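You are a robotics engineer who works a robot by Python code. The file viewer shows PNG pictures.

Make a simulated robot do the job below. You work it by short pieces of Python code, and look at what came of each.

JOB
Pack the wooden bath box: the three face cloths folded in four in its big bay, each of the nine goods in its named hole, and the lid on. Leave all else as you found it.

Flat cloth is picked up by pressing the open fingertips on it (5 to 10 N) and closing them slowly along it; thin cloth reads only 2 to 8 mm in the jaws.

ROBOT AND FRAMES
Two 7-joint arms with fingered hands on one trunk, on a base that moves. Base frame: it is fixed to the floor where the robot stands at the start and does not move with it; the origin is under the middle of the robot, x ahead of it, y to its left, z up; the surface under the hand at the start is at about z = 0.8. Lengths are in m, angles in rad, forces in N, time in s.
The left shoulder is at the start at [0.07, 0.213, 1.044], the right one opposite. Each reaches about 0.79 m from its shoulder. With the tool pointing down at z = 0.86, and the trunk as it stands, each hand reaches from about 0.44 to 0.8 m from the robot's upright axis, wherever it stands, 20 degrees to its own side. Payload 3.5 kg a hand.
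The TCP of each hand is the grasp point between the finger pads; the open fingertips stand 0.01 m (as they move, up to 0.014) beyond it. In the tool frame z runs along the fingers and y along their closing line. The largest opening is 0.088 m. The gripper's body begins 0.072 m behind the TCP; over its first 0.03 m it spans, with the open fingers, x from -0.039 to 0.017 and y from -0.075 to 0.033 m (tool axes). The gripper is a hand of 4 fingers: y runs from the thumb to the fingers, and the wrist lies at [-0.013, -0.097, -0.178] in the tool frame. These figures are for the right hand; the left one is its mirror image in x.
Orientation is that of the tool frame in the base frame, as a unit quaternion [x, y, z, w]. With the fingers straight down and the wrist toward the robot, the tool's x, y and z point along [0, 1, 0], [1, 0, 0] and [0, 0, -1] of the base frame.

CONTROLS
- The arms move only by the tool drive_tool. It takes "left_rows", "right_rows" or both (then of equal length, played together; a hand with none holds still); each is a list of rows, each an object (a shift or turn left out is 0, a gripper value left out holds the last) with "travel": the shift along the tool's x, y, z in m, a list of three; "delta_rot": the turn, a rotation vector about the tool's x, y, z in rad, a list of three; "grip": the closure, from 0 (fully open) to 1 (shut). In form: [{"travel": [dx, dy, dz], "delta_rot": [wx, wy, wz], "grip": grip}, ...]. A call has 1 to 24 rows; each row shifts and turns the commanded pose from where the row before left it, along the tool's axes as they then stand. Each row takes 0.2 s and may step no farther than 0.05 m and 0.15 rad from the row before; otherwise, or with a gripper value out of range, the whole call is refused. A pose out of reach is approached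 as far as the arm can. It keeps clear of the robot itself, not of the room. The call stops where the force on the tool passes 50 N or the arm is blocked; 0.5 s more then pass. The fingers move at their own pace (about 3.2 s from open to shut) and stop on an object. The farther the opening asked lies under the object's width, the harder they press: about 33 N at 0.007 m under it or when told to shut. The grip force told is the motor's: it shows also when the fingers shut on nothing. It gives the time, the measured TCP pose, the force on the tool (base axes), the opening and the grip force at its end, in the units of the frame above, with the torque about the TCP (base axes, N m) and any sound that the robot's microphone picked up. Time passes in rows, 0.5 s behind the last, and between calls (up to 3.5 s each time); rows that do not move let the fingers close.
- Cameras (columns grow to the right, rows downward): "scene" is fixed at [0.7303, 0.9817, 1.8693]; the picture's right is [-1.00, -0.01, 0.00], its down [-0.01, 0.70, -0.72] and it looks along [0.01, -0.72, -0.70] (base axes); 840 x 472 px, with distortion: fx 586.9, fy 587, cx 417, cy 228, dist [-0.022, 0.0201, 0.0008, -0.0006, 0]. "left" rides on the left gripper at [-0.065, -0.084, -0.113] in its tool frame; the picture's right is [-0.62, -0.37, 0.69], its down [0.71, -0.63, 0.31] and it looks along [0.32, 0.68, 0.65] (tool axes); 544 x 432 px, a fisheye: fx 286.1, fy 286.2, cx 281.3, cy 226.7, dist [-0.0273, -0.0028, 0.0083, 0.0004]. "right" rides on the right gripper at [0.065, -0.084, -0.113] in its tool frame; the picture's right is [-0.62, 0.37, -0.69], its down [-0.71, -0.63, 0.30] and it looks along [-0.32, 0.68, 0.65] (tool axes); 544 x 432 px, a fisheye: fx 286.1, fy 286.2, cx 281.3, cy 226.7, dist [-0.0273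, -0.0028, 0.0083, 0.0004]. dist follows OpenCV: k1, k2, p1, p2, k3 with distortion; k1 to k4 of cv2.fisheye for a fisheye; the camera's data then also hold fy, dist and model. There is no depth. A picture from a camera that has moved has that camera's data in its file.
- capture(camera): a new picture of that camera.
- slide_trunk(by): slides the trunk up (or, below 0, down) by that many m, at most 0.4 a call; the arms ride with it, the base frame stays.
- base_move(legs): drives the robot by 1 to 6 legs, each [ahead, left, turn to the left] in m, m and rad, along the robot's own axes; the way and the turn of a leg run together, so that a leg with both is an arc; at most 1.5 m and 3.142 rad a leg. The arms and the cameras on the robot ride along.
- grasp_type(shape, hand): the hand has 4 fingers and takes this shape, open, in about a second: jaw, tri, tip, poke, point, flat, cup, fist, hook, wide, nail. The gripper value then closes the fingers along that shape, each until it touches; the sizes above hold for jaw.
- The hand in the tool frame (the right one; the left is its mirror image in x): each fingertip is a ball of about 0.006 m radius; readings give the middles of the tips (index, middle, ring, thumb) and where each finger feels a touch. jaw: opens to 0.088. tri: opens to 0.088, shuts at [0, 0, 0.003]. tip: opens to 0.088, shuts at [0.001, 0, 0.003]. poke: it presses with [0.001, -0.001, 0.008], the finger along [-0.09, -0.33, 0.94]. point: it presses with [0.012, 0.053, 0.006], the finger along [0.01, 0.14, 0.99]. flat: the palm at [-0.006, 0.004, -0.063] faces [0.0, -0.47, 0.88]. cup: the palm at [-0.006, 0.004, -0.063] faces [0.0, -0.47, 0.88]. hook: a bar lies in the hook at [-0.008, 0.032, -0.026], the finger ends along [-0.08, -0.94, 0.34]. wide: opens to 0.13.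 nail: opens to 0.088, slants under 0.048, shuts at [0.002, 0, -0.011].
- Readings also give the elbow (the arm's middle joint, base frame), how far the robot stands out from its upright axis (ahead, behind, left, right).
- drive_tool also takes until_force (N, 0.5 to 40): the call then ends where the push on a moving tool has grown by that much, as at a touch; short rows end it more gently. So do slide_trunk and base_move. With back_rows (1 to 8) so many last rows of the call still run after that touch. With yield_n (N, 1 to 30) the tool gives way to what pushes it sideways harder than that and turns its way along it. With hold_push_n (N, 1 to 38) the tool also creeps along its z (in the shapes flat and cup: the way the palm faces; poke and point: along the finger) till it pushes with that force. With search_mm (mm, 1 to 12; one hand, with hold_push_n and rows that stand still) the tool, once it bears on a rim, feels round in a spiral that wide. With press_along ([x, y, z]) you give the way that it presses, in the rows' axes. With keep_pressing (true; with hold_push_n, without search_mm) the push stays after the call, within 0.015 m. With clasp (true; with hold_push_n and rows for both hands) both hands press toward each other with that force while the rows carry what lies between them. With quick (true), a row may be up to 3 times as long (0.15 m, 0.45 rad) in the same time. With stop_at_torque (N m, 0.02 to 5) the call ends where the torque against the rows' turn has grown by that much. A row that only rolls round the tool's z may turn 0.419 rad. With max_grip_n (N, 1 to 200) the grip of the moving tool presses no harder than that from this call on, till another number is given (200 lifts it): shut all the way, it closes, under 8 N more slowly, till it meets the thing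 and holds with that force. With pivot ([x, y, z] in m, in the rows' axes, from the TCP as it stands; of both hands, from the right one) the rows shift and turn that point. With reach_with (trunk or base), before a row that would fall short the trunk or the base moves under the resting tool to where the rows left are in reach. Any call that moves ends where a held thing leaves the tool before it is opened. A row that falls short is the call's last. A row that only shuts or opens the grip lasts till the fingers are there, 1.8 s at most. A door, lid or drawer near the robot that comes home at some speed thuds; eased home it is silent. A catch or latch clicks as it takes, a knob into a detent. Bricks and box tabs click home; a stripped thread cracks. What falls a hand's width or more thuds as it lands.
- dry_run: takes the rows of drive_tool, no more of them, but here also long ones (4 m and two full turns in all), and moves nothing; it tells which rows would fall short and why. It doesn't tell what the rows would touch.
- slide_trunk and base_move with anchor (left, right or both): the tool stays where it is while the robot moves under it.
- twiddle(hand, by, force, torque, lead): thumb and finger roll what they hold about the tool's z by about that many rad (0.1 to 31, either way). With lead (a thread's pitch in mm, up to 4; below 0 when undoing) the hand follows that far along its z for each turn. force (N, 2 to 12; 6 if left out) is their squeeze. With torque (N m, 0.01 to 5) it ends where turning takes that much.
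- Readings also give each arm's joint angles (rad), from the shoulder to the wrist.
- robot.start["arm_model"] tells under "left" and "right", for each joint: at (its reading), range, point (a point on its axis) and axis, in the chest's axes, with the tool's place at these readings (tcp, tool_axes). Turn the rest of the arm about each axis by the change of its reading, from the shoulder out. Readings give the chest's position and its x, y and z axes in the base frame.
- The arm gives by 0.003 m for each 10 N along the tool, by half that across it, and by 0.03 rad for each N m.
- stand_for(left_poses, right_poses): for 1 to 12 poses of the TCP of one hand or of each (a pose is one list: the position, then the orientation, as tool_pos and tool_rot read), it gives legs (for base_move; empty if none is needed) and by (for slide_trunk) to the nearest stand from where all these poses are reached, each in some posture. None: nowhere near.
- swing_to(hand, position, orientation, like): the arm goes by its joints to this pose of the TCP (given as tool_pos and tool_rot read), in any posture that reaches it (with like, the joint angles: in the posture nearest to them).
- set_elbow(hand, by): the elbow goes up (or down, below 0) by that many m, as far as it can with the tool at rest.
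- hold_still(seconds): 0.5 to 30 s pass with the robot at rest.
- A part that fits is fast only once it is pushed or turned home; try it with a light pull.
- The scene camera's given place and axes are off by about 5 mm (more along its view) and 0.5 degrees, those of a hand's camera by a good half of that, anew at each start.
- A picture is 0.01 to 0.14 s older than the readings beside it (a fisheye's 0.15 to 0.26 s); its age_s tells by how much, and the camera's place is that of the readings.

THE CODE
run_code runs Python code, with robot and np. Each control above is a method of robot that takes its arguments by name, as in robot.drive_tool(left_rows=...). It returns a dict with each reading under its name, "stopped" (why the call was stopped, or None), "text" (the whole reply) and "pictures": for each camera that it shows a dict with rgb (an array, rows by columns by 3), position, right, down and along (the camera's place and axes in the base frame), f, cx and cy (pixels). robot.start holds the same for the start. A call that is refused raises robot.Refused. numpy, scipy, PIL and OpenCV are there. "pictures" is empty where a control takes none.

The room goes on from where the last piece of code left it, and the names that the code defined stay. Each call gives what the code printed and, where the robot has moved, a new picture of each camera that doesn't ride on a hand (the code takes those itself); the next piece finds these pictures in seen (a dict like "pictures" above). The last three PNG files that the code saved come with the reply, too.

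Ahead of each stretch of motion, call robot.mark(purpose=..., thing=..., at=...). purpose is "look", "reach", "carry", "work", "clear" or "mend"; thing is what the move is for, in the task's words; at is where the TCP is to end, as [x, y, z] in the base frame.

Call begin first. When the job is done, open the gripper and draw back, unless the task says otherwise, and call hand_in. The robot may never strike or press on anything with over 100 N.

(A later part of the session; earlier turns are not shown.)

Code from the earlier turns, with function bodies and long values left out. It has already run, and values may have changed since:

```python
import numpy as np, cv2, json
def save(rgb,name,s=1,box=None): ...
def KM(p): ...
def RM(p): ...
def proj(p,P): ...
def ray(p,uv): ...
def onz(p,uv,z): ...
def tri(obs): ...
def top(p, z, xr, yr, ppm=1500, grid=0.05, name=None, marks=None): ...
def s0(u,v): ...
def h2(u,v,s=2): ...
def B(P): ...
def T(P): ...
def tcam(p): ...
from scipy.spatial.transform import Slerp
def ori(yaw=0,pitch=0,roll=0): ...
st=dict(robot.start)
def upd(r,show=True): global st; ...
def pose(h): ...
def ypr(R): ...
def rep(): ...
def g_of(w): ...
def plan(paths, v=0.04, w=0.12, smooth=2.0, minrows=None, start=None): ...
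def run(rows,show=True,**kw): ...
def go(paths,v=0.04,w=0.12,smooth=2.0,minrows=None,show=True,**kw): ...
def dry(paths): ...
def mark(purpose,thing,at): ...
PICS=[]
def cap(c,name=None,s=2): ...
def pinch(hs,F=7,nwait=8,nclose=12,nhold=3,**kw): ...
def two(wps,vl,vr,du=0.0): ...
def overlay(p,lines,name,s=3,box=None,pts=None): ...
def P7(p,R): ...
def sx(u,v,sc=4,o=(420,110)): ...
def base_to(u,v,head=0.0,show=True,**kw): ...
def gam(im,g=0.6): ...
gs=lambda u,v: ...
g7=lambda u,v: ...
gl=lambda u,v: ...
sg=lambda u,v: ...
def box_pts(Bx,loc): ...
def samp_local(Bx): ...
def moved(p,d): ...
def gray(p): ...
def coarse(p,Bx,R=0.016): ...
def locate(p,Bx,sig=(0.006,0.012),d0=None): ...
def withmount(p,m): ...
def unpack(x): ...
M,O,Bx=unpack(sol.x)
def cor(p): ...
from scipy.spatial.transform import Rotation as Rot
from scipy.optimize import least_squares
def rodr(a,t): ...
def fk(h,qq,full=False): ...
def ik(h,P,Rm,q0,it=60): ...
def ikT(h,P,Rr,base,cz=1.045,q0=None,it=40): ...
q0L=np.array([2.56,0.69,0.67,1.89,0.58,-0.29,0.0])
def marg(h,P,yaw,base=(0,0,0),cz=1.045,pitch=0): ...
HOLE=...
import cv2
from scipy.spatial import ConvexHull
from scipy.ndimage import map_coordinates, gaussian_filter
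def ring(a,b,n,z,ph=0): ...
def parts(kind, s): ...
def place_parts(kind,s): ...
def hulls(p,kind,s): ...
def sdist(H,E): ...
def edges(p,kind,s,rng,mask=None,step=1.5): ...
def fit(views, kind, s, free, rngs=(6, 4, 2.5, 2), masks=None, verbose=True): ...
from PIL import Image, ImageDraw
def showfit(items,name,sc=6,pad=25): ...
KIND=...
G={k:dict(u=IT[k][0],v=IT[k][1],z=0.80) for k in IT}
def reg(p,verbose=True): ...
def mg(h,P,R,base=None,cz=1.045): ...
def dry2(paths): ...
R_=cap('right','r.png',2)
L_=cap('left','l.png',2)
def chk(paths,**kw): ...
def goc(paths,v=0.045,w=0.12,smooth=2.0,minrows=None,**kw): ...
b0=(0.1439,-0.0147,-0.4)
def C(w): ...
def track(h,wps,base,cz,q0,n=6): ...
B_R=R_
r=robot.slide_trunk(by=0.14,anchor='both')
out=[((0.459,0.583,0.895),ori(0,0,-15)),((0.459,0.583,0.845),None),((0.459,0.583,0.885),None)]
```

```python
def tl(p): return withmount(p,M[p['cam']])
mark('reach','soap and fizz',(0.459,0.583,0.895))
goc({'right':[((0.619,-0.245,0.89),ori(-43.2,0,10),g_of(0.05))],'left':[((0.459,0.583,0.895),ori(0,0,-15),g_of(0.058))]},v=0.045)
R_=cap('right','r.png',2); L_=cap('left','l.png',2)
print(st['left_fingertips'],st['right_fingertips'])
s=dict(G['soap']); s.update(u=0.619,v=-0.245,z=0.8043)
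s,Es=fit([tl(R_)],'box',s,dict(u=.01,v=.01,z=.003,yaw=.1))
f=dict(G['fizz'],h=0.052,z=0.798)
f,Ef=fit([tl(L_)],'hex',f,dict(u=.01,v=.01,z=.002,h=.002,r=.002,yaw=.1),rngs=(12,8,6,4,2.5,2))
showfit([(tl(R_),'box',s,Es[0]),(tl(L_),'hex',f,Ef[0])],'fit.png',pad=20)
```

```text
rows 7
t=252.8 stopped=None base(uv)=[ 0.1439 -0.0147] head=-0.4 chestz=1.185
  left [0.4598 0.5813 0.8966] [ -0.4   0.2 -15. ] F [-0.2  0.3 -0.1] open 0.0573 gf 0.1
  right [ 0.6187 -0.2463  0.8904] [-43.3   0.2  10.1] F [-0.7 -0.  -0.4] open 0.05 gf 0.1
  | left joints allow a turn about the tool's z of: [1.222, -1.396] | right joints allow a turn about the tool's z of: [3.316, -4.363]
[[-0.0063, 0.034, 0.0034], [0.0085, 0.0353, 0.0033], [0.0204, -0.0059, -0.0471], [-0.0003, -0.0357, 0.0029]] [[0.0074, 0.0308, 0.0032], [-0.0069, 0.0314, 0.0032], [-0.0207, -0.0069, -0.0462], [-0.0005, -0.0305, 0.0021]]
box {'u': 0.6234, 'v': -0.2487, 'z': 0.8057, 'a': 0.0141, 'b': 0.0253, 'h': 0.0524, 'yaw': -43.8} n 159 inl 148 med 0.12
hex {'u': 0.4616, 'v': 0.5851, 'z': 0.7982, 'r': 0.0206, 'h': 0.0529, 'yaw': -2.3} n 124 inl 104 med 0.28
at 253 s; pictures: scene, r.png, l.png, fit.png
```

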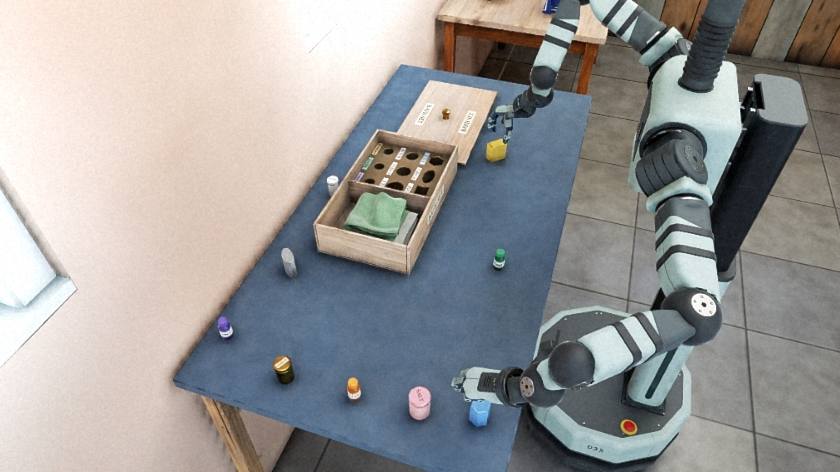

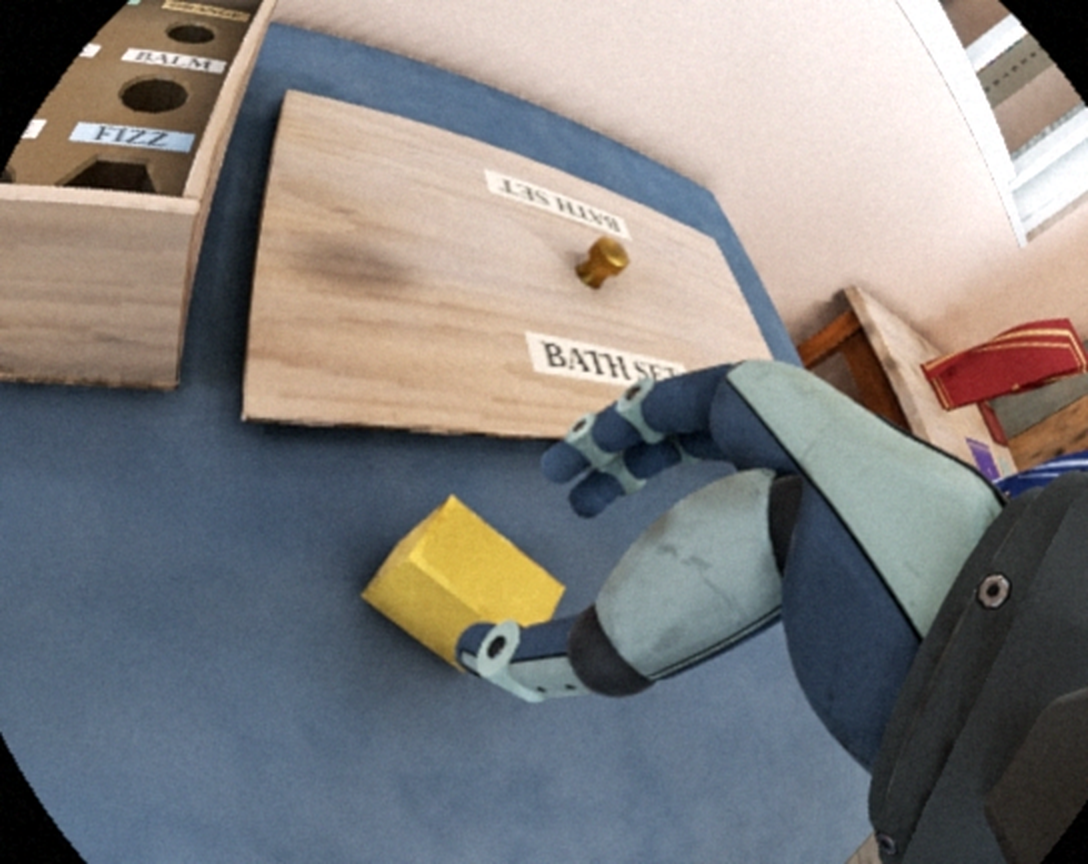

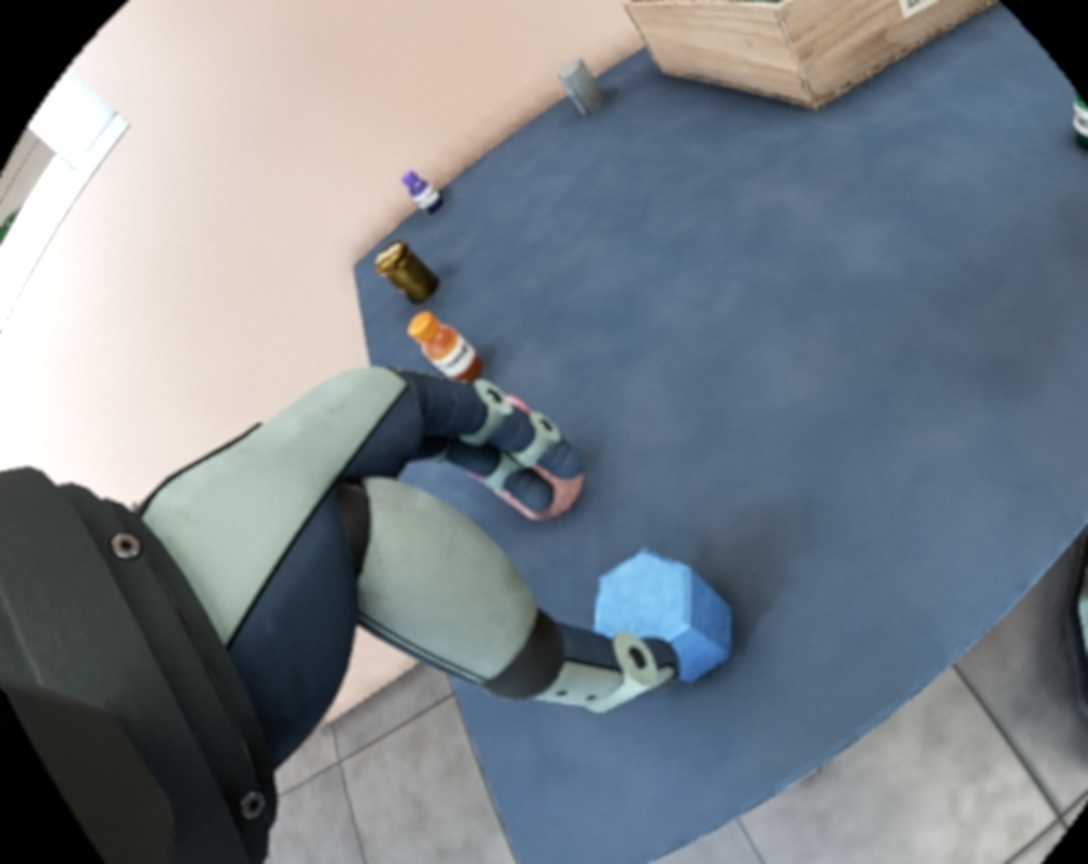

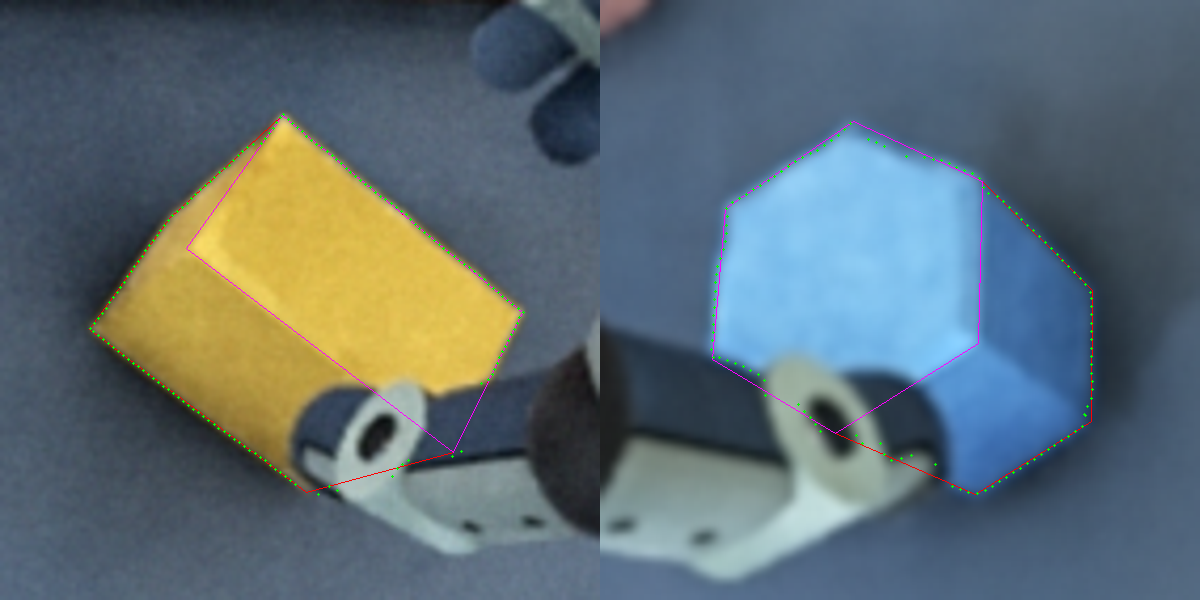

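```python
R_=cap('right'); L_=cap('left')
s,Es=fit([tl(R_)],'box',s,dict(u=.01,v=.01,z=.003,yaw=.1))
f,Ef=fit([tl(L_)],'hex',f,dict(u=.01,v=.01,z=.002,h=.002,r=.002,yaw=.1))
sb,_=fit([tl(B_R)],'box',s,dict(u=.01,v=.01,z=.003,yaw=.1))
def tipshow(ps,name,sc=5):
    tiles=[]
    for p,tips in ps:
        P,R=p['tool']; W=P+R.apply(np.array(tips)); uv=proj(p,W[[0,1,3]]); c=uv.mean(0); r=70
        x0,y0=int(c[0])-r,int(c[1])-r
        im=Image.fromarray(gam(p['rgb'])).crop((x0,y0,x0+2*r,y0+2*r)).resize((2*r*sc,2*r*sc),Image.BICUBIC); d=ImageDraw.Draw(im)
        for w in W[[0,1,3]]:
            a=w-p['position']; a/=np.linalg.norm(a); b=np.cross(a,[0,0,1.]); b/=np.linalg.norm(b); cc=np.cross(a,b); t=np.linspace(0,2*np.pi,40)
            V=proj(p,w+0.006*(np.cos(t)[:,None]*b+np.sin(t)[:,None]*cc)); d.line([((x-x0+.5)*sc,(y-y0+.5)*sc) for x,y in V],fill=(255,0,0))
        tiles.append(np.array(im))
    Image.fromarray(np.hstack(tiles)).save(name)
print(R_['tool'][0],L_['tool'][0])
tipshow([(tl(R_),st['right_fingertips']),(tl(L_),st['left_fingertips'])],'tips.png')
```

```text
box {'u': 0.6234, 'v': -0.2487, 'z': 0.8057, 'a': 0.0141, 'b': 0.0253, 'h': 0.0524, 'yaw': -43.9} n 161 inl 149 med 0.12
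hex {'u': 0.4616, 'v': 0.5851, 'z': 0.7982, 'r': 0.0206, 'h': 0.053, 'yaw': -2.5} n 123 inl 101 med 0.26
box {'u': 0.6204, 'v': -0.2468, 'z': 0.8044, 'a': 0.0141, 'b': 0.0253, 'h': 0.0524, 'yaw': -43.8} n 151 inl 147 med 0.12
[ 0.6187 -0.2463  0.8904] [0.4598 0.5813 0.8966]
at 253 s; pictures: tips.png
```

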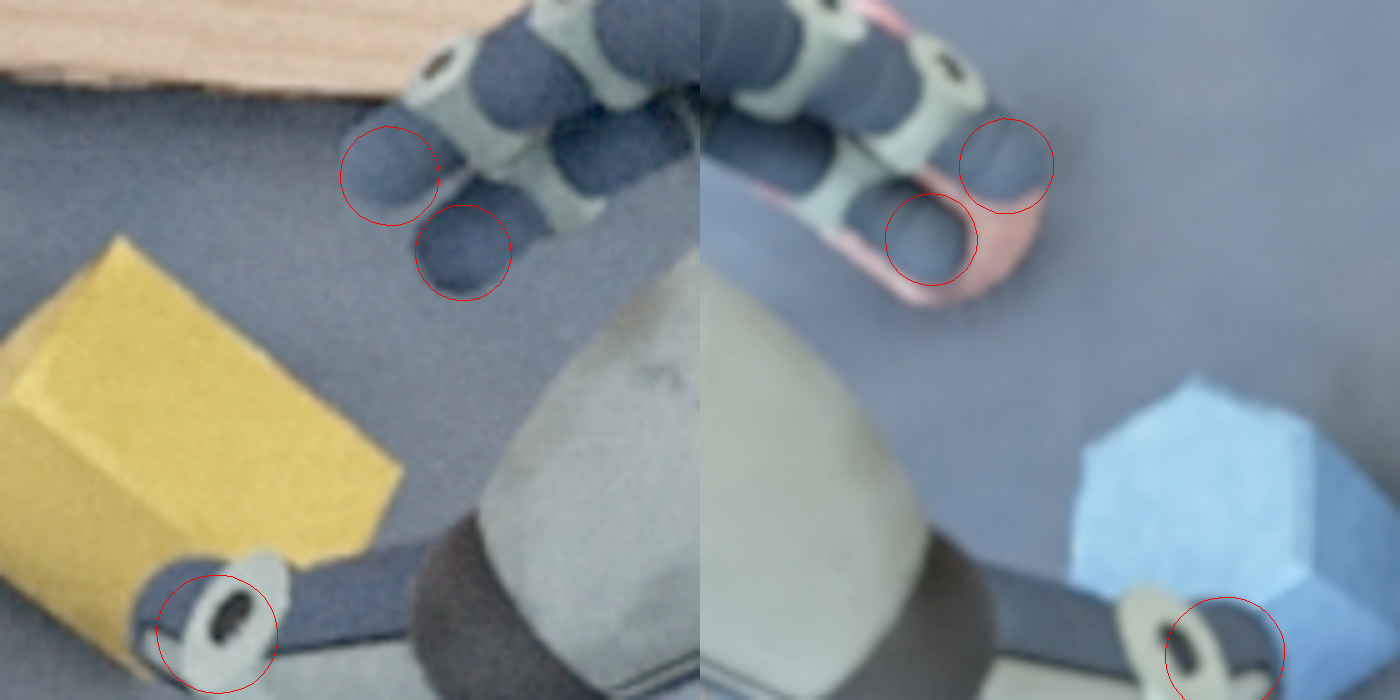

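```python
G['soap']=s; G['fizz']=f
mark('reach','soap and fizz',(s['u'],s['v'],0.850))
paths={'right':[((s['u'],s['v'],0.872),ori(np.degrees(s['yaw']),0,10),g_of(0.042)),((s['u'],s['v'],0.850),None,None)],
       'left':[((f['u'],f['v']+0.0005,0.870),ori(np.degrees(f['yaw']),0,-15),g_of(0.050)),((f['u'],f['v']+0.0005,0.843),None,None)]}
goc(paths,v=0.018,smooth=1.5)
R_=cap('right'); L_=cap('left')
s2,Es=fit([tl(R_)],'box',s,dict(u=.005,v=.005,z=.002,yaw=.1),rngs=(4,2.5,2))
f2,Ef=fit([tl(L_)],'hex',f,dict(u=.005,v=.005,z=.002,yaw=.1),rngs=(4,2.5,2))
showfit([(tl(R_),'box',s2,Es[0]),(tl(L_),'hex',f2,Ef[0])],'fit.png',pad=20)
```

```text
rows 5
t=254.6 stopped=None base(uv)=[ 0.1439 -0.0147] head=-0.4 chestz=1.185
  left [0.4617 0.586  0.8422] [ -2.2   0.1 -15.2] F [-0.2  0.5  0.1] open 0.0488 gf 0.0
  right [ 0.6235 -0.248   0.8505] [-43.8   0.2  10.1] F [-0.6  0.  -0.3] open 0.0411 gf 0.1
  | left joints allow a turn about the tool's z of: [0.349, -2.618] | right joints allow a turn about the tool's z of: [3.491, -4.363]
box {'u': 0.6235, 'v': -0.2465, 'z': 0.8072, 'a': 0.0141, 'b': 0.0253, 'h': 0.0524, 'yaw': -44.4} n 163 inl 147 med 0.16
hex {'u': 0.4615, 'v': 0.586, 'z': 0.799, 'r': 0.0206, 'h': 0.053, 'yaw': -1.3} n 168 inl 147 med 0.18
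at 255 s; pictures: scene, fit.png
```

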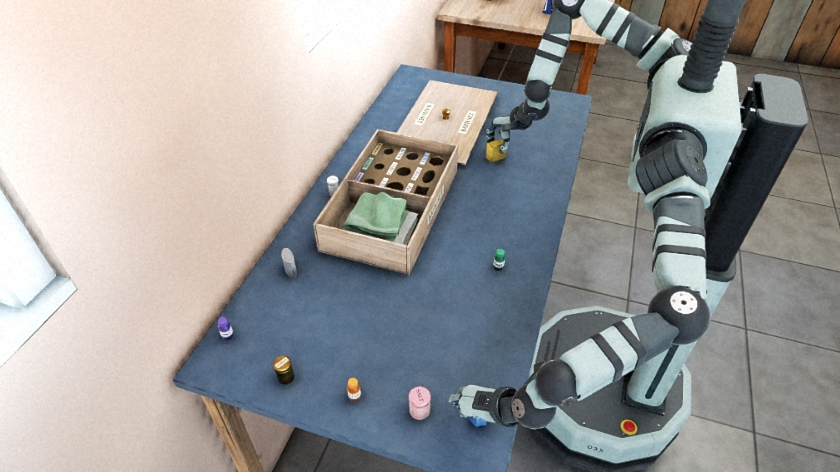

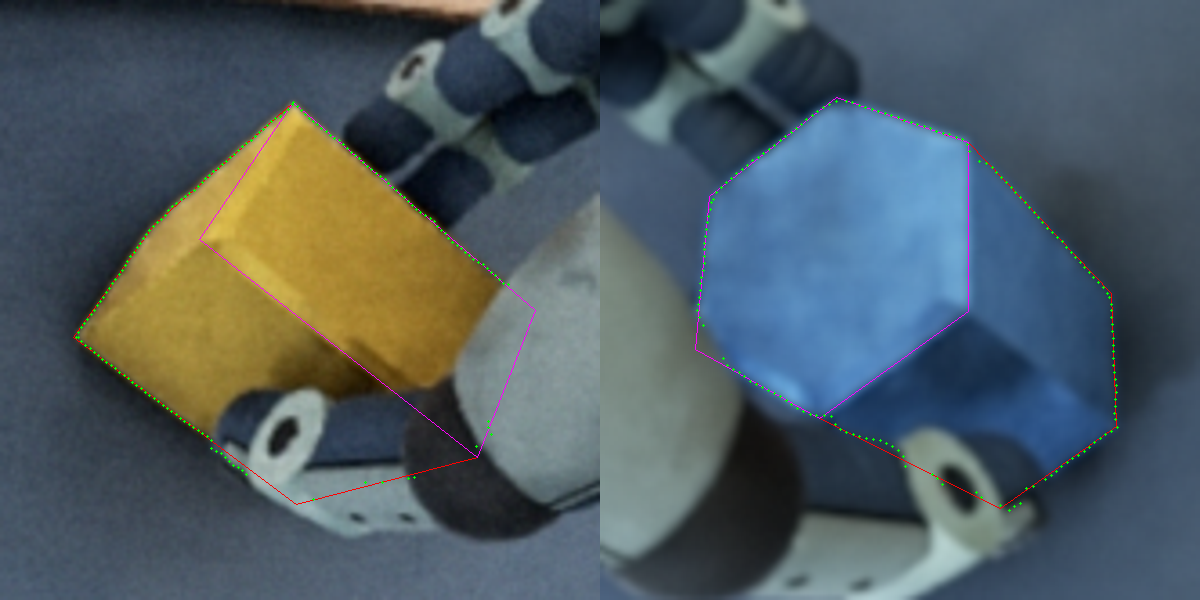

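```python
def shut(hands,F=15):
    r=run({h+'_rows':[{'grip':1.0}] for h in hands},max_grip_n=F)
    for h in hands: print(h,st[h+'_fingertips'],[ (k,v) for k,v in r.items() if 'touch' in k and h in k])
    return r
G['soap']=s2; G['fizz']=f2
r=shut(['left','right'])
R_=cap('right'); L_=cap('left')
fr=dict(u=.003,v=.003,z=.001,yaw=.05,tu=.05,tv=.05)
s3,Es=fit([tl(R_)],'box',dict(s2,tu=0,tv=0),fr,rngs=(4,2.5,2))
f3,Ef=fit([tl(L_)],'hex',dict(f2,tu=0,tv=0),fr,rngs=(4,2.5,2))
showfit([(tl(R_),'box',s3,Es[0]),(tl(L_),'hex',f3,Ef[0])],'fit.png',pad=20)
print(r['text'])
```

```text
rows 1
t=256.5 stopped=None base(uv)=[ 0.1439 -0.0147] head=-0.4 chestz=1.185
  left [0.4616 0.5859 0.8422] [ -2.2   0.1 -15.2] F [-0.1  0.5  0.4] open 0.0281 gf 14.8
  right [ 0.6235 -0.248   0.8504] [-43.8   0.2  10.1] F [-0.5  0.2 -0.2] open 0.0218 gf 15.2
  | left_mean force: [-0.02, 0.5, 0.2] | left_touch: [[-0.0081, 0.0165, 0.0034], [0.0068, 0.0177, 0.0032], -, [0.0004, -0.0182, 0.0021]] | right_mean force: [-0.66, 0.24, -0.26] | right_touch: [[0.0077, 0.0121, 0.003], [-0.0074, 0.013, 0.0032], -, [0.0, -0.0159, 0.0021]] | left joints allow a turn about the tool's z of: [0.349, -2.618] | right joints allow a turn about the tool's z of: [3.491, -4.363]
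left [[-0.0081, 0.02, 0.0029], [0.0068, 0.0201, 0.0031], [0.0209, -0.006, -0.0502], [0.0, -0.0222, 0.0025]] [('left_touch', [[-0.0081, 0.0165, 0.0034], [0.0068, 0.0177, 0.0032], None, [0.0004, -0.0182, 0.0021]])]
right [[0.0083, 0.0156, 0.0026], [-0.0065, 0.0162, 0.0032], [-0.0206, -0.006, -0.0507], [0.0001, -0.0195, 0.002]] [('right_touch', [[0.0077, 0.0121, 0.003], [-0.0074, 0.013, 0.0032], None, [0.0, -0.0159, 0.0021]])]
box {'u': 0.6244, 'v': -0.2471, 'z': 0.8068, 'a': 0.0141, 'b': 0.0253, 'h': 0.0524, 'yaw': -43.3, 'tu': -0.3, 'tv': -0.1} n 184 inl 177 med 0.14
hex {'u': 0.4631, 'v': 0.5866, 'z': 0.799, 'r': 0.0206, 'h': 0.053, 'yaw': -2.0, 'tu': 0.2, 'tv': -0.5} n 155 inl 125 med 0.18
t: 256.5
left_tool_pos: [0.6201, 0.4146, 0.8422]
left_tool_rot: [0.813, 0.567, -0.108, 0.076]
left_force: [0.1, 0.5, 0.4]
left_mean force: [-0.02, 0.5, 0.2]
left_ft_torque: [-0.03, 0.01, -0.02]
left_opening: 0.0281
left_grasp_force: 14.8
left_shape: tri
left_fingertips: [[-0.0081, 0.02, 0.0029], [0.0068, 0.0201, 0.0031], [0.0209, -0.006, -0.0502], [0.0, -0.0222, 0.0025]]
left_touch: [[-0.0081, 0.0165, 0.0034], [0.0068, 0.0177, 0.0032], -, [0.0004, -0.0182, 0.0021]]
left_joint angles: [2.257, 1.861, 0.761, 1.14, 0.976, -0.476, -2.093]
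left_elbow: [0.3207, 0.4071, 1.1268]
right_tool_pos: [0.5164, -0.4285, 0.8504]
right_tool_rot: [0.966, 0.243, 0.086, -0.02]
right_force: [-0.4, 0.3, -0.2]
right_mean force: [-0.66, 0.24, -0.26]
right_ft_torque: [-0.05, -0.1, -0.01]
right_opening: 0.0218
right_grasp_force: 15.2
right_shape: tri
right_fingertips: [[0.0083, 0.0156, 0.0026], [-0.0065, 0.0162, 0.0032], [-0.0206, -0.006, -0.0507], [0.0001, -0.0195, 0.002]]
right_touch: [[0.0077, 0.0121, 0.003], [-0.0074, 0.013, 0.0032], -, [0.0, -0.0159, 0.0021]]
right_joint angles: [2.019, 0.243, 0.424, 2.039, 0.836, 0.557, 0.878]
right_elbow: [0.3692, -0.4248, 1.287]
left joints allow a turn about the tool's z of: [0.349, -2.618]
right joints allow a turn about the tool's z of: [3.491, -4.363]
trunk travel left (down, up): [-0.748, 0.092]
robot x, y, heading: [0.1323, -0.0584, -0.322]
stands out: [0.52, 0.26, 0.72, 0.34]
chest position: [0.1342, -0.0576, 1.1848]
chest axes: [[0.9482, -0.3176, -0.0023], [0.3176, 0.9482, -0.0017], [0.0027, 0.0009, 1.0]]
at 257 s; pictures: scene, fit.png
```

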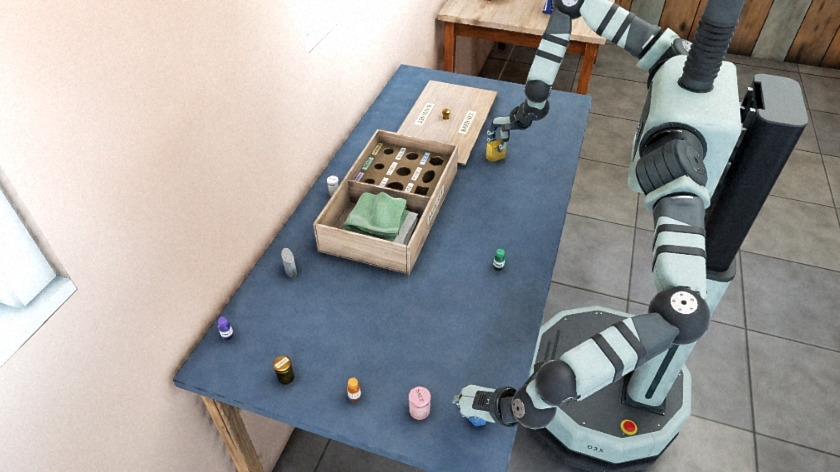

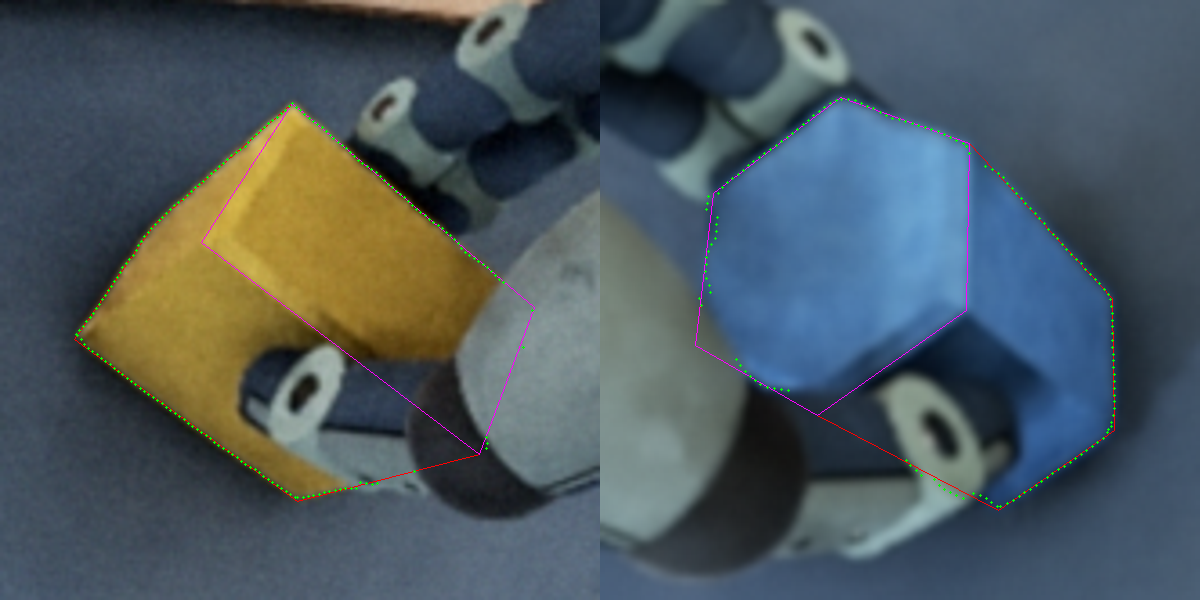

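```python
def sR(s): return Rot.from_rotvec([-s.get('tv',0),s.get('tu',0),0])*Rot.from_euler('z',s.get('yaw',0))
def inhand(p,s):
    P,R=p['tool']; return (R.inv().apply(np.array([s['u'],s['v'],s['z']])-P),R.inv()*sR(s))
def item_at(tool,rel,s):
    P,R=tool; b=P+R.apply(rel[0]); Ri=R*rel[1]; z=Ri.apply([0,0,1]); ax=np.cross([0,0,1],z); n=np.linalg.norm(ax); rv=ax/max(n,1e-9)*np.arcsin(min(n,1))
    yaw=(Rot.from_rotvec(rv).inv()*Ri).as_rotvec()[2]
    return dict(s,u=b[0],v=b[1],z=b[2],tu=rv[1],tv=-rv[0],yaw=yaw)
def tool_for(rel,b,yaw):
    R=Rot.from_euler('z',yaw,degrees=True)*rel[1].inv(); return np.array(b,float)-R.apply(rel[0]),R
REL={'right':inhand(R_,dict(s3,tu=0,tv=0,u=0.6240,v=-0.2469)),'left':inhand(L_,dict(f3,tu=0,tv=0,u=0.4622,v=0.5862))}
G['soap']=s3;G['fizz']=f3
PZ=0.8594
def above(h,k,dz,yaw): return tool_for(REL[h],np.array([*HOLE[k],PZ+dz])-O[h],yaw)
pR,RR=above('right','soap',0.015,-0.2); print(pR,ypr(RR))
p0,R0=pose('right'); pl,Rl=pose('left')
mark('carry','soap',pR)
paths={'right':[(p0+[0,0,0.05],None,1.0),((0.66,-0.13,0.965),ori(-25,0,10),None),((0.735,0.015,0.968),RR,None),(pR+[0,0,0.035],RR,None),(pR,RR,None)],
       'left':[(pl+[0,0,0.05],None,1.0),((0.52,0.50,0.93),None,None),((0.57,0.43,0.945),None,None),((0.585,0.41,0.95),None,None),((0.60,0.39,0.952),None,None)]}
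goc(paths,v=[0.03,0.045,0.045,0.03,0.02],smooth=1.5)
R_=cap('right','r.png',2)
```

```text
[0.7619 0.041  0.9205] [-0.7  0.2 10.1]
rows 13
t=259.8 stopped=None base(uv)=[ 0.1439 -0.0147] head=-0.4 chestz=1.185
  left [0.5991 0.389  0.9507] [ -2.2  -0.3 -15.2] F [-0.7  0.4 -0.9] open 0.0278 gf 14.7
  right [0.7633 0.0401 0.9201] [-1.  -0.1 10.4] F [-0.8 -0.2 -1.2] open 0.0204 gf 15.0
  | left_touch: [[-0.0075, 0.0173, 0.0024], [0.0076, 0.0168, 0.0033], -, [-0.0002, -0.0187, 0.0024]] | right_touch: [[0.0069, 0.0137, 0.0027], [-0.0076, 0.0124, 0.0035], -, [0.0001, -0.0149, 0.0023]] | left joints allow a turn about the tool's z of: [3.491, -4.712] | right joints allow a turn about the tool's z of: [0.524, -1.396]
at 260 s; pictures: scene, r.png
```

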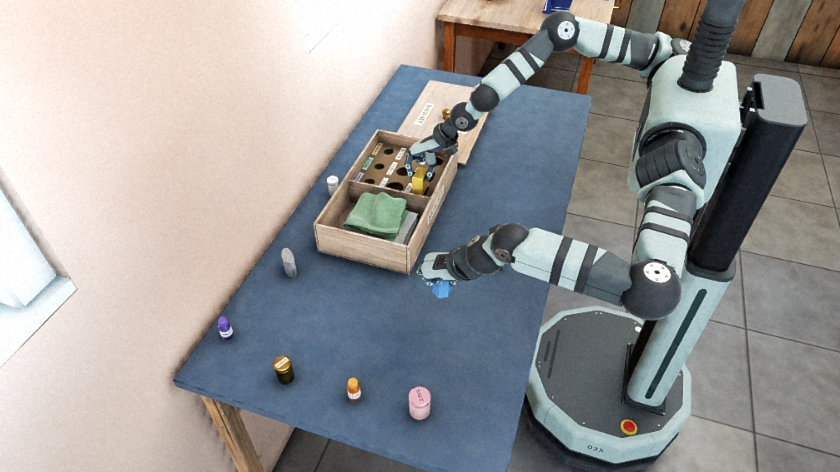

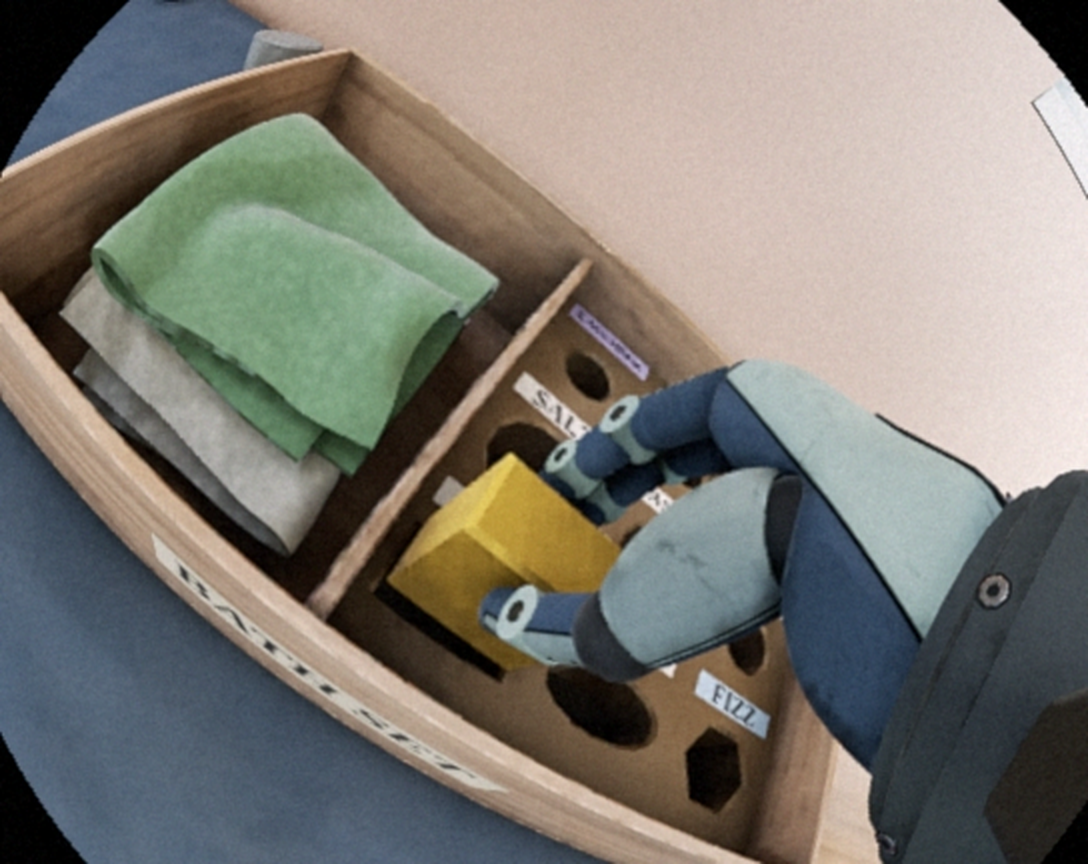

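```python
HV=[]
for i,p in enumerate(PICS):
    if p['cam']=='scene': continue
    uv=proj(p,Bx['c']); dist=np.linalg.norm(p['position']-Bx['c'])
    if dist>0.36 or not(30<uv[0]<514 and 30<uv[1]<400): continue
    q,d,n,rms=reg(p,False)
    if n>=120 and rms<0.25 and not any(np.linalg.norm(q['position']-w['position'])<0.02 for w in HV): HV.append(q); print(i,p['cam'],np.round(q['position'],2),n,round(rms,2))
HS={'lavender':('r',.014,.014),'mint':('r',.014,.014),'orange':('r',.014,.014),'salt':('r',.0222,.0222),'candle':('r',.0194,.0194),'balm':('r',.0165,.0165),'soap':('b',.0152,.0265),'pumice':('o',.014,.028),'fizz':('h',.0188,.0188)}
def hpoly(kind,a,b,e=0):
    a+=e;b+=e
    if kind=='r': return ring(a/np.cos(np.pi/12),a/np.cos(np.pi/12),12,0,np.pi/12)
    if kind=='o': return ring(a,b,24,0,np.pi/24)
    if kind=='h': return ring(a/np.cos(np.pi/6),a/np.cos(np.pi/6),6,0,np.pi/6)
    return np.array([(a,b,0),(-a,b,0),(-a,-b,0),(a,-b,0)],float)
CH=[0.0018,0.002]
def hH(p,c,hs,ch):
    Rz=Rot.from_euler('z',Bx['yaw']).as_matrix(); out=[]
    for e,z in ((0,PZ-ch[1]),(ch[0],PZ)):
        uv=np.asarray(proj(p,hpoly(*hs,e)@Rz.T+[c[0],c[1],z])); out.append((uv,ConvexHull(uv)))
    return out
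def hsd(H,E): return np.max([np.max(E@h.equations[:,:2].T+h.equations[:,2],axis=1) for uv,h in H],axis=0)
def samp_rgb(p,X):
    if 'sm' not in p: p['sm']=gaussian_filter(p['rgb'].astype(np.float32),(0.7,0.7,0))
    return np.stack([map_coordinates(p['sm'][...,c],[X[...,1],X[...,0]],order=1,mode='nearest') for c in range(3)],-1)
def platey(c): return (c[...,0]>1.12*c[...,1])&(c[...,0]<1.6*c[...,1])&(c[...,0]>1.38*c[...,2])&(c[...,0]<2.8*c[...,2])&(c[...,0]>38)
def hedges(p,H,rng,step=2.0,mask=None):
    uv,h=H[0]; V=uv[h.vertices]; V=np.r_[V,V[:1]]; L=np.r_[0,np.cumsum(np.linalg.norm(np.diff(V,axis=0),axis=1))]; P=[];N=[]
    for t in np.arange(0,L[-1],step):
        i=np.searchsorted(L,t,'right')-1; d=V[i+1]-V[i]; d/=np.linalg.norm(d); P.append(V[i]+d*(t-L[i])); N.append((d[1],-d[0]))
    P=np.array(P);N=np.array(N); P=P-N*np.clip(hsd(H,P),0,None)[:,None]
    k=(P[:,0]>6)&(P[:,1]>6)&(P[:,0]<537)&(P[:,1]<425)&(np.hypot(P[:,0]-272,P[:,1]-216)<295); P=P[k];N=N[k]
    if mask is not None and len(P): k=~mask[np.round(P[:,1]).astype(int),np.round(P[:,0]).astype(int)]; P=P[k];N=N[k]
    if not len(P): return np.zeros((0,2))
    ts=np.arange(-rng-1,rng+1.01,0.25); g=samp_rgb(p,P[:,None]+ts[None,:,None]*N[:,None])[...,:2].mean(-1)
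    d=g[:,4:]-g[:,:-4]; tc=ts[2:-2]; j=d.argmax(1); ar=np.arange(len(j))
    w=np.clip(d-0.6*d.max(1)[:,None],0,None)*(abs(tc[None]-tc[j][:,None])<1.6); off=(w*tc).sum(1)/(w.sum(1)+1e-9)
    E=P+off[:,None]*N; ci=samp_rgb(p,E-2.5*N); co=samp_rgb(p,E+3.5*N)
    ok=(j>1)&(j<len(tc)-2)&(d[ar,j]>5)&platey(co)&(ci[:,0]<0.55*co[:,0])&(ci[:,0]>=ci[:,2]-2)
    return E[ok]
names=list(HS); HC={k:np.array(HOLE[k]) for k in HS}
for rng in (3,2):
    obs=[(p,k,hedges(p,hH(p,HC[k],HS[k],CH),rng)) for p in HV for k in names]; obs=[o for o in obs if len(o[2])>8]
    def unpack(x):
        return {k:x[4*i:4*i+2] for i,k in enumerate(names)},{k:(HS[k][0],x[4*i+2],x[4*i+3] if HS[k][0] in 'bo' else x[4*i+2]) for i,k in enumerate(names)},x[-2:]
    x0=np.r_[np.concatenate([[*HC[k],HS[k][1],HS[k][2]] for k in names]),CH]
    def res(x):
        c,hs,ch=unpack(x); return np.r_[np.concatenate([hsd(hH(p,c[k],hs[k],ch),E) for p,k,E in obs]),(x-x0)/0.003]
    r=least_squares(res,x0,loss='cauchy',f_scale=0.5,x_scale=0.001,max_nfev=6)
    HC,HS,CH=unpack(r.x)
print(CH,len(r.fun),np.median(abs(r.fun)))
for k in names: print(k,np.round(HC[k],4),np.round(HS[k][1:],4),sum(len(o[2]) for o in obs if o[1]==k))
```

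```text
22 right [ 0.68 -0.13  1.1 ] 179 0.18
27 left [0.73 0.09 1.1 ] 150 0.15
88 right [ 0.72 -0.13  1.1 ] 174 0.17
112 left [0.74 0.18 1.01] 127 0.18
116 left [0.69 0.16 1.08] 170 0.16
123 right [ 0.58 -0.14  1.06] 150 0.17
[0.0014 0.0025] 2223 0.15447454814560047
lavender [0.9057 0.0402] [0.0139 0.0139] 157
mint [ 0.9055 -0.0316] [0.0139 0.0139] 178
orange [ 0.9052 -0.1034] [0.0138 0.0138] 179
salt [0.8338 0.0404] [0.0224 0.0224] 307
candle [ 0.8335 -0.0314] [0.0195 0.0195] 310
balm [ 0.8333 -0.1033] [0.0165 0.0165] 228
soap [0.7615 0.0406] [0.0155 0.0262] 281
pumice [ 0.7616 -0.0314] [0.0144 0.0285] 275
fizz [ 0.7612 -0.1032] [0.0187 0.0187] 270
at 260 s; pictures: none, as the robot has not moved
```

```python
HOLE={k:tuple(HC[k]) for k in HC}
FILLED={}
def silmask(p,items,grow=3):
    m=np.zeros(p['rgb'].shape[:2],np.uint8)
    for kind,s in items:
        for uv,h in hulls(p,kind,s): cv2.fillPoly(m,[np.round(uv[h.vertices]).astype(np.int32)],1)
    return cv2.dilate(m,np.ones((2*grow+1,2*grow+1),np.uint8))>0
def handmask(p):
    c=gaussian_filter(p['rgb'].astype(np.float32),(0.8,0.8,0))
    m=((c[...,2]>c[...,0]+5)|((c[...,1]>c[...,0]+1)&(c[...,2]>c[...,0]-6)))
    return cv2.dilate(cv2.morphologyEx(m.astype(np.uint8),cv2.MORPH_OPEN,np.ones((3,3),np.uint8)),np.ones((5,5),np.uint8))>0
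def reg2(p0,held=None,d0=None,rngs=(5,3.5,2.5,2),sig=(0.004,0.004)):
    p=cor(p0); samp_rgb(p,np.zeros((1,2))); gray(p); d=np.zeros(6) if d0 is None else d0
    base=silmask(tl(p0),[held]) if held else np.zeros(p['rgb'].shape[:2],bool)
    for rng in rngs:
        q=moved(p,d); m=base|silmask(q,[(KIND[k],s) for k,s in FILLED.items()])
        ho=[(k,hedges(q,hH(q,HC[k],HS[k],CH),rng,mask=m)) for k in names if k not in FILLED]; ho=[o for o in ho if len(o[1])>3]
        ok,ob,n=lab_edges(q,Bx,rng); oi=np.clip(np.round(ob).astype(int),0,[543,431])
        ok&=platey(samp_rgb(p,ob+3*n))&~m[oi[:,1],oi[:,0]]&(samp_rgb(p,ob-1.5*n).sum(1)>1.25*samp_rgb(p,ob+3*n).sum(1))
        P=box_pts(Bx,samp_local(Bx))[ok]
        def fz(x):
            q=moved(p,x)
            return np.r_[((proj(q,P)-ob[ok])*n[ok]).sum(1)/0.4,np.concatenate([hsd(hH(q,HC[k],HS[k],CH),E) for k,E in ho]+[[]])/0.4]
        f=lambda x:np.r_[fz(x),2*x[:3]/sig[0],2*x[3:]/sig[1]]
        d=least_squares(f,d,loss='cauchy',f_scale=max(1,rng/2),x_scale=[0.001]*3+[0.003]*3,max_nfev=15).x
    e=fz(d)*0.4
    print('reg2',np.round(d[:3]*1000,1),np.round(np.degrees(d[3:]),2),'labels',ok.sum(),'holes',{k:len(E) for k,E in ho},'inl',(abs(e)<0.7).sum(),'of',len(e),'med',np.round(np.median(abs(e)),2))
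    return moved(p,d),d,np.concatenate([ob[ok]]+[E for k,E in ho])
def to_told(p0,q,P):
    # a point of the box frame, as seen by registered camera q, in the arm's told frame
    t=tl(p0); Aq=np.array([q['right'],q['down'],q['along']]); At=np.array([t['right'],t['down'],t['along']])
    return t['position']+At.T@(Aq@(np.asarray(P)-q['position']))
def aim(h,k,show=True,fr=None):
    p0=cap(h); t=tl(p0); kind=KIND[k]; s0=item_at(p0['tool'],REL[h],G[k])
    fr=fr or dict(u=.0015,v=.0015,z=.001,tu=.03,tv=.03,**({'yaw':.04} if kind in('box','oval','hex') else {}))
    hm=handmask(p0) if k not in('fizz','mint','lavender','pumice','balm') else None
    s,Es=fit([t],kind,s0,fr,rngs=(3,2),masks=[hm])
    q,d,E=reg2(p0,(kind,s))
    hole=to_told(p0,q,[*HC[k],PZ]); b=np.array([s['u'],s['v'],s['z']])
    print('item moved in hand',np.round((b-[s0['u'],s0['v'],s0['z']])*1000,1),'hole told',np.round(hole,4),'hole-foot mm',np.round((hole-b)*1000,1))
    if show:
        c=np.asarray(proj(t,b+[0,0,0.015])); r=115; x0,y0=int(c[0])-r,int(c[1])-r; sc=4
        im=Image.fromarray(gam(p0['rgb'])).crop((x0,y0,x0+2*r,y0+2*r)).resize((2*r*sc,2*r*sc),Image.BICUBIC); dr=ImageDraw.Draw(im); F=lambda a:((a[0]-x0+.5)*sc,(a[1]-y0+.5)*sc)
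        for uv,hh in hulls(t,kind,s): V=uv[hh.vertices]; dr.line([F(a) for a in np.r_[V,V[:1]]],fill=(255,0,0))
        for kk in names:
            uv,hh=hH(q,HC[kk],HS[kk],CH)[0]; V=uv[hh.vertices]; dr.line([F(a) for a in np.r_[V,V[:1]]],fill=(0,255,255))
        for a in np.r_[E,Es[0]]: x,y=F(a); dr.ellipse((x-1,y-1,x+1,y+1),fill=(0,255,0))
        im.save('aim.png')
    return p0,s,s0,hole
p0,s,s0,hole=aim('right','soap')
```

```text
box {'u': 0.763, 'v': 0.0421, 'z': 0.876, 'a': 0.0141, 'b': 0.0253, 'h': 0.0524, 'yaw': -0.4, 'tu': 1.5, 'tv': -1.8} n 146 inl 136 med 0.11
reg2 [-1.6  2.  -2. ] [ 0.08  0.05 -0.21] labels 60 holes {'lavender': 35, 'salt': 25, 'candle': 4, 'balm': 24, 'soap': 40, 'pumice': 49, 'fizz': 57} inl 262 of 294 med 0.19
item moved in hand [ 0.3  0.7 -0.4] hole told [0.764  0.0405 0.864 ] hole-foot mm [  1.   -1.6 -12. ]
at 260 s; pictures: aim.png
```

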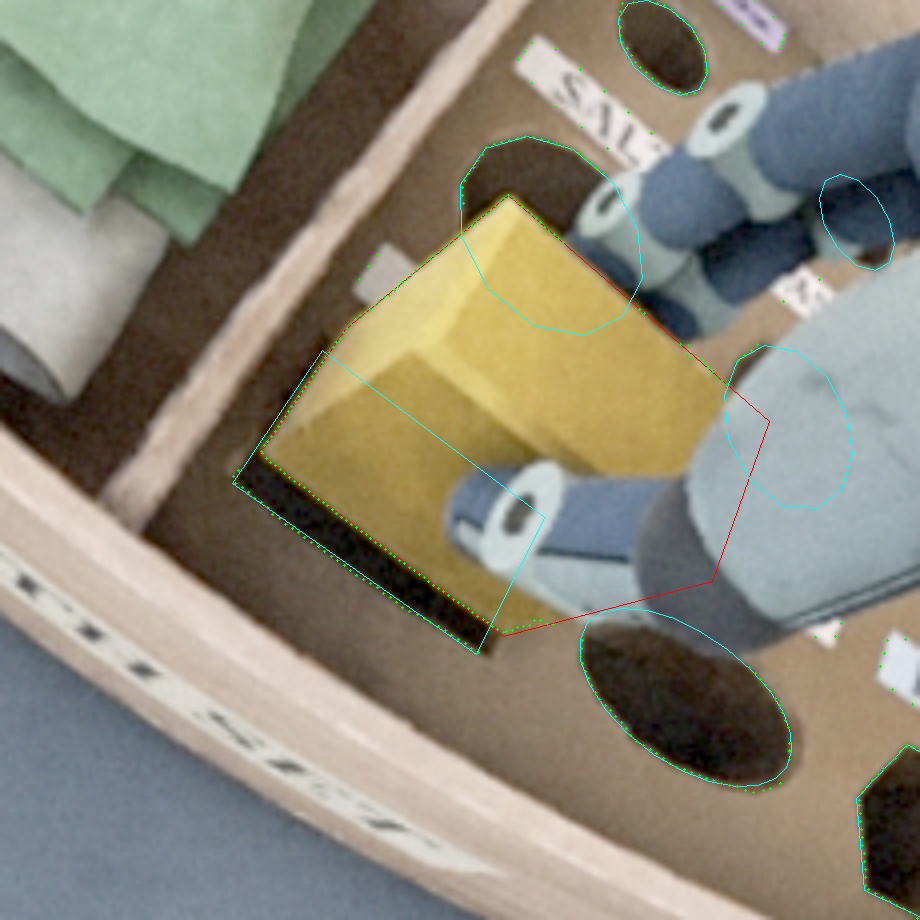

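```python
def insert(h,k,p0,s,hole,yaw,F=5,depth=0.032,other=None):
    REL[h]=inhand(p0,s)
    a,Ra=tool_for(REL[h],hole+[0,0,0.004],yaw); b,_=tool_for(REL[h],hole-[0,0,depth],yaw)
    mark('carry',k,b+[0,0,depth-0.0275])
    r=go({h:[(a,Ra,1.0),(b,Ra,1.0)]},v=[0.005,0.005],w=0.03,smooth=1.0,until_force=F)
    it=item_at(pose(h),REL[h],s); print('foot below plate mm',np.round((hole[2]-it['z'])*1000,1),'side',np.round((np.array([it['u'],it['v']])-hole[:2])*1000,1))
    return r
r=insert('right','soap',p0,s,hole,0.0)
R_=cap('right','r.png',2)
```

```text
rows 10
t=262.3 stopped=None base(uv)=[ 0.1439 -0.0148] head=-0.4 chestz=1.185
  left [0.5994 0.389  0.9514] [ -2.3  -0.3 -15.1] F [-0.3  0.5 -0.8] open 0.0278 gf 15.4
  right [0.7636 0.0397 0.8772] [-0.4  1.3  8.3] F [-0.7 -0.5  1.2] open 0.0204 gf 14.6
  | left_touch: [[-0.0081, 0.0168, 0.0033], [0.0077, 0.0167, 0.0032], -, [-0.0009, -0.018, 0.003]] | right_touch: [[0.0071, 0.0132, 0.0033], [-0.0065, 0.0132, 0.0044], -, [0.0, -0.0157, 0.0016]] | right joints allow a turn about the tool's z of: [0.349, -1.396]
foot below plate mm 30.9 side [ 0.4 -0.4]
at 262 s; pictures: scene, r.png
```

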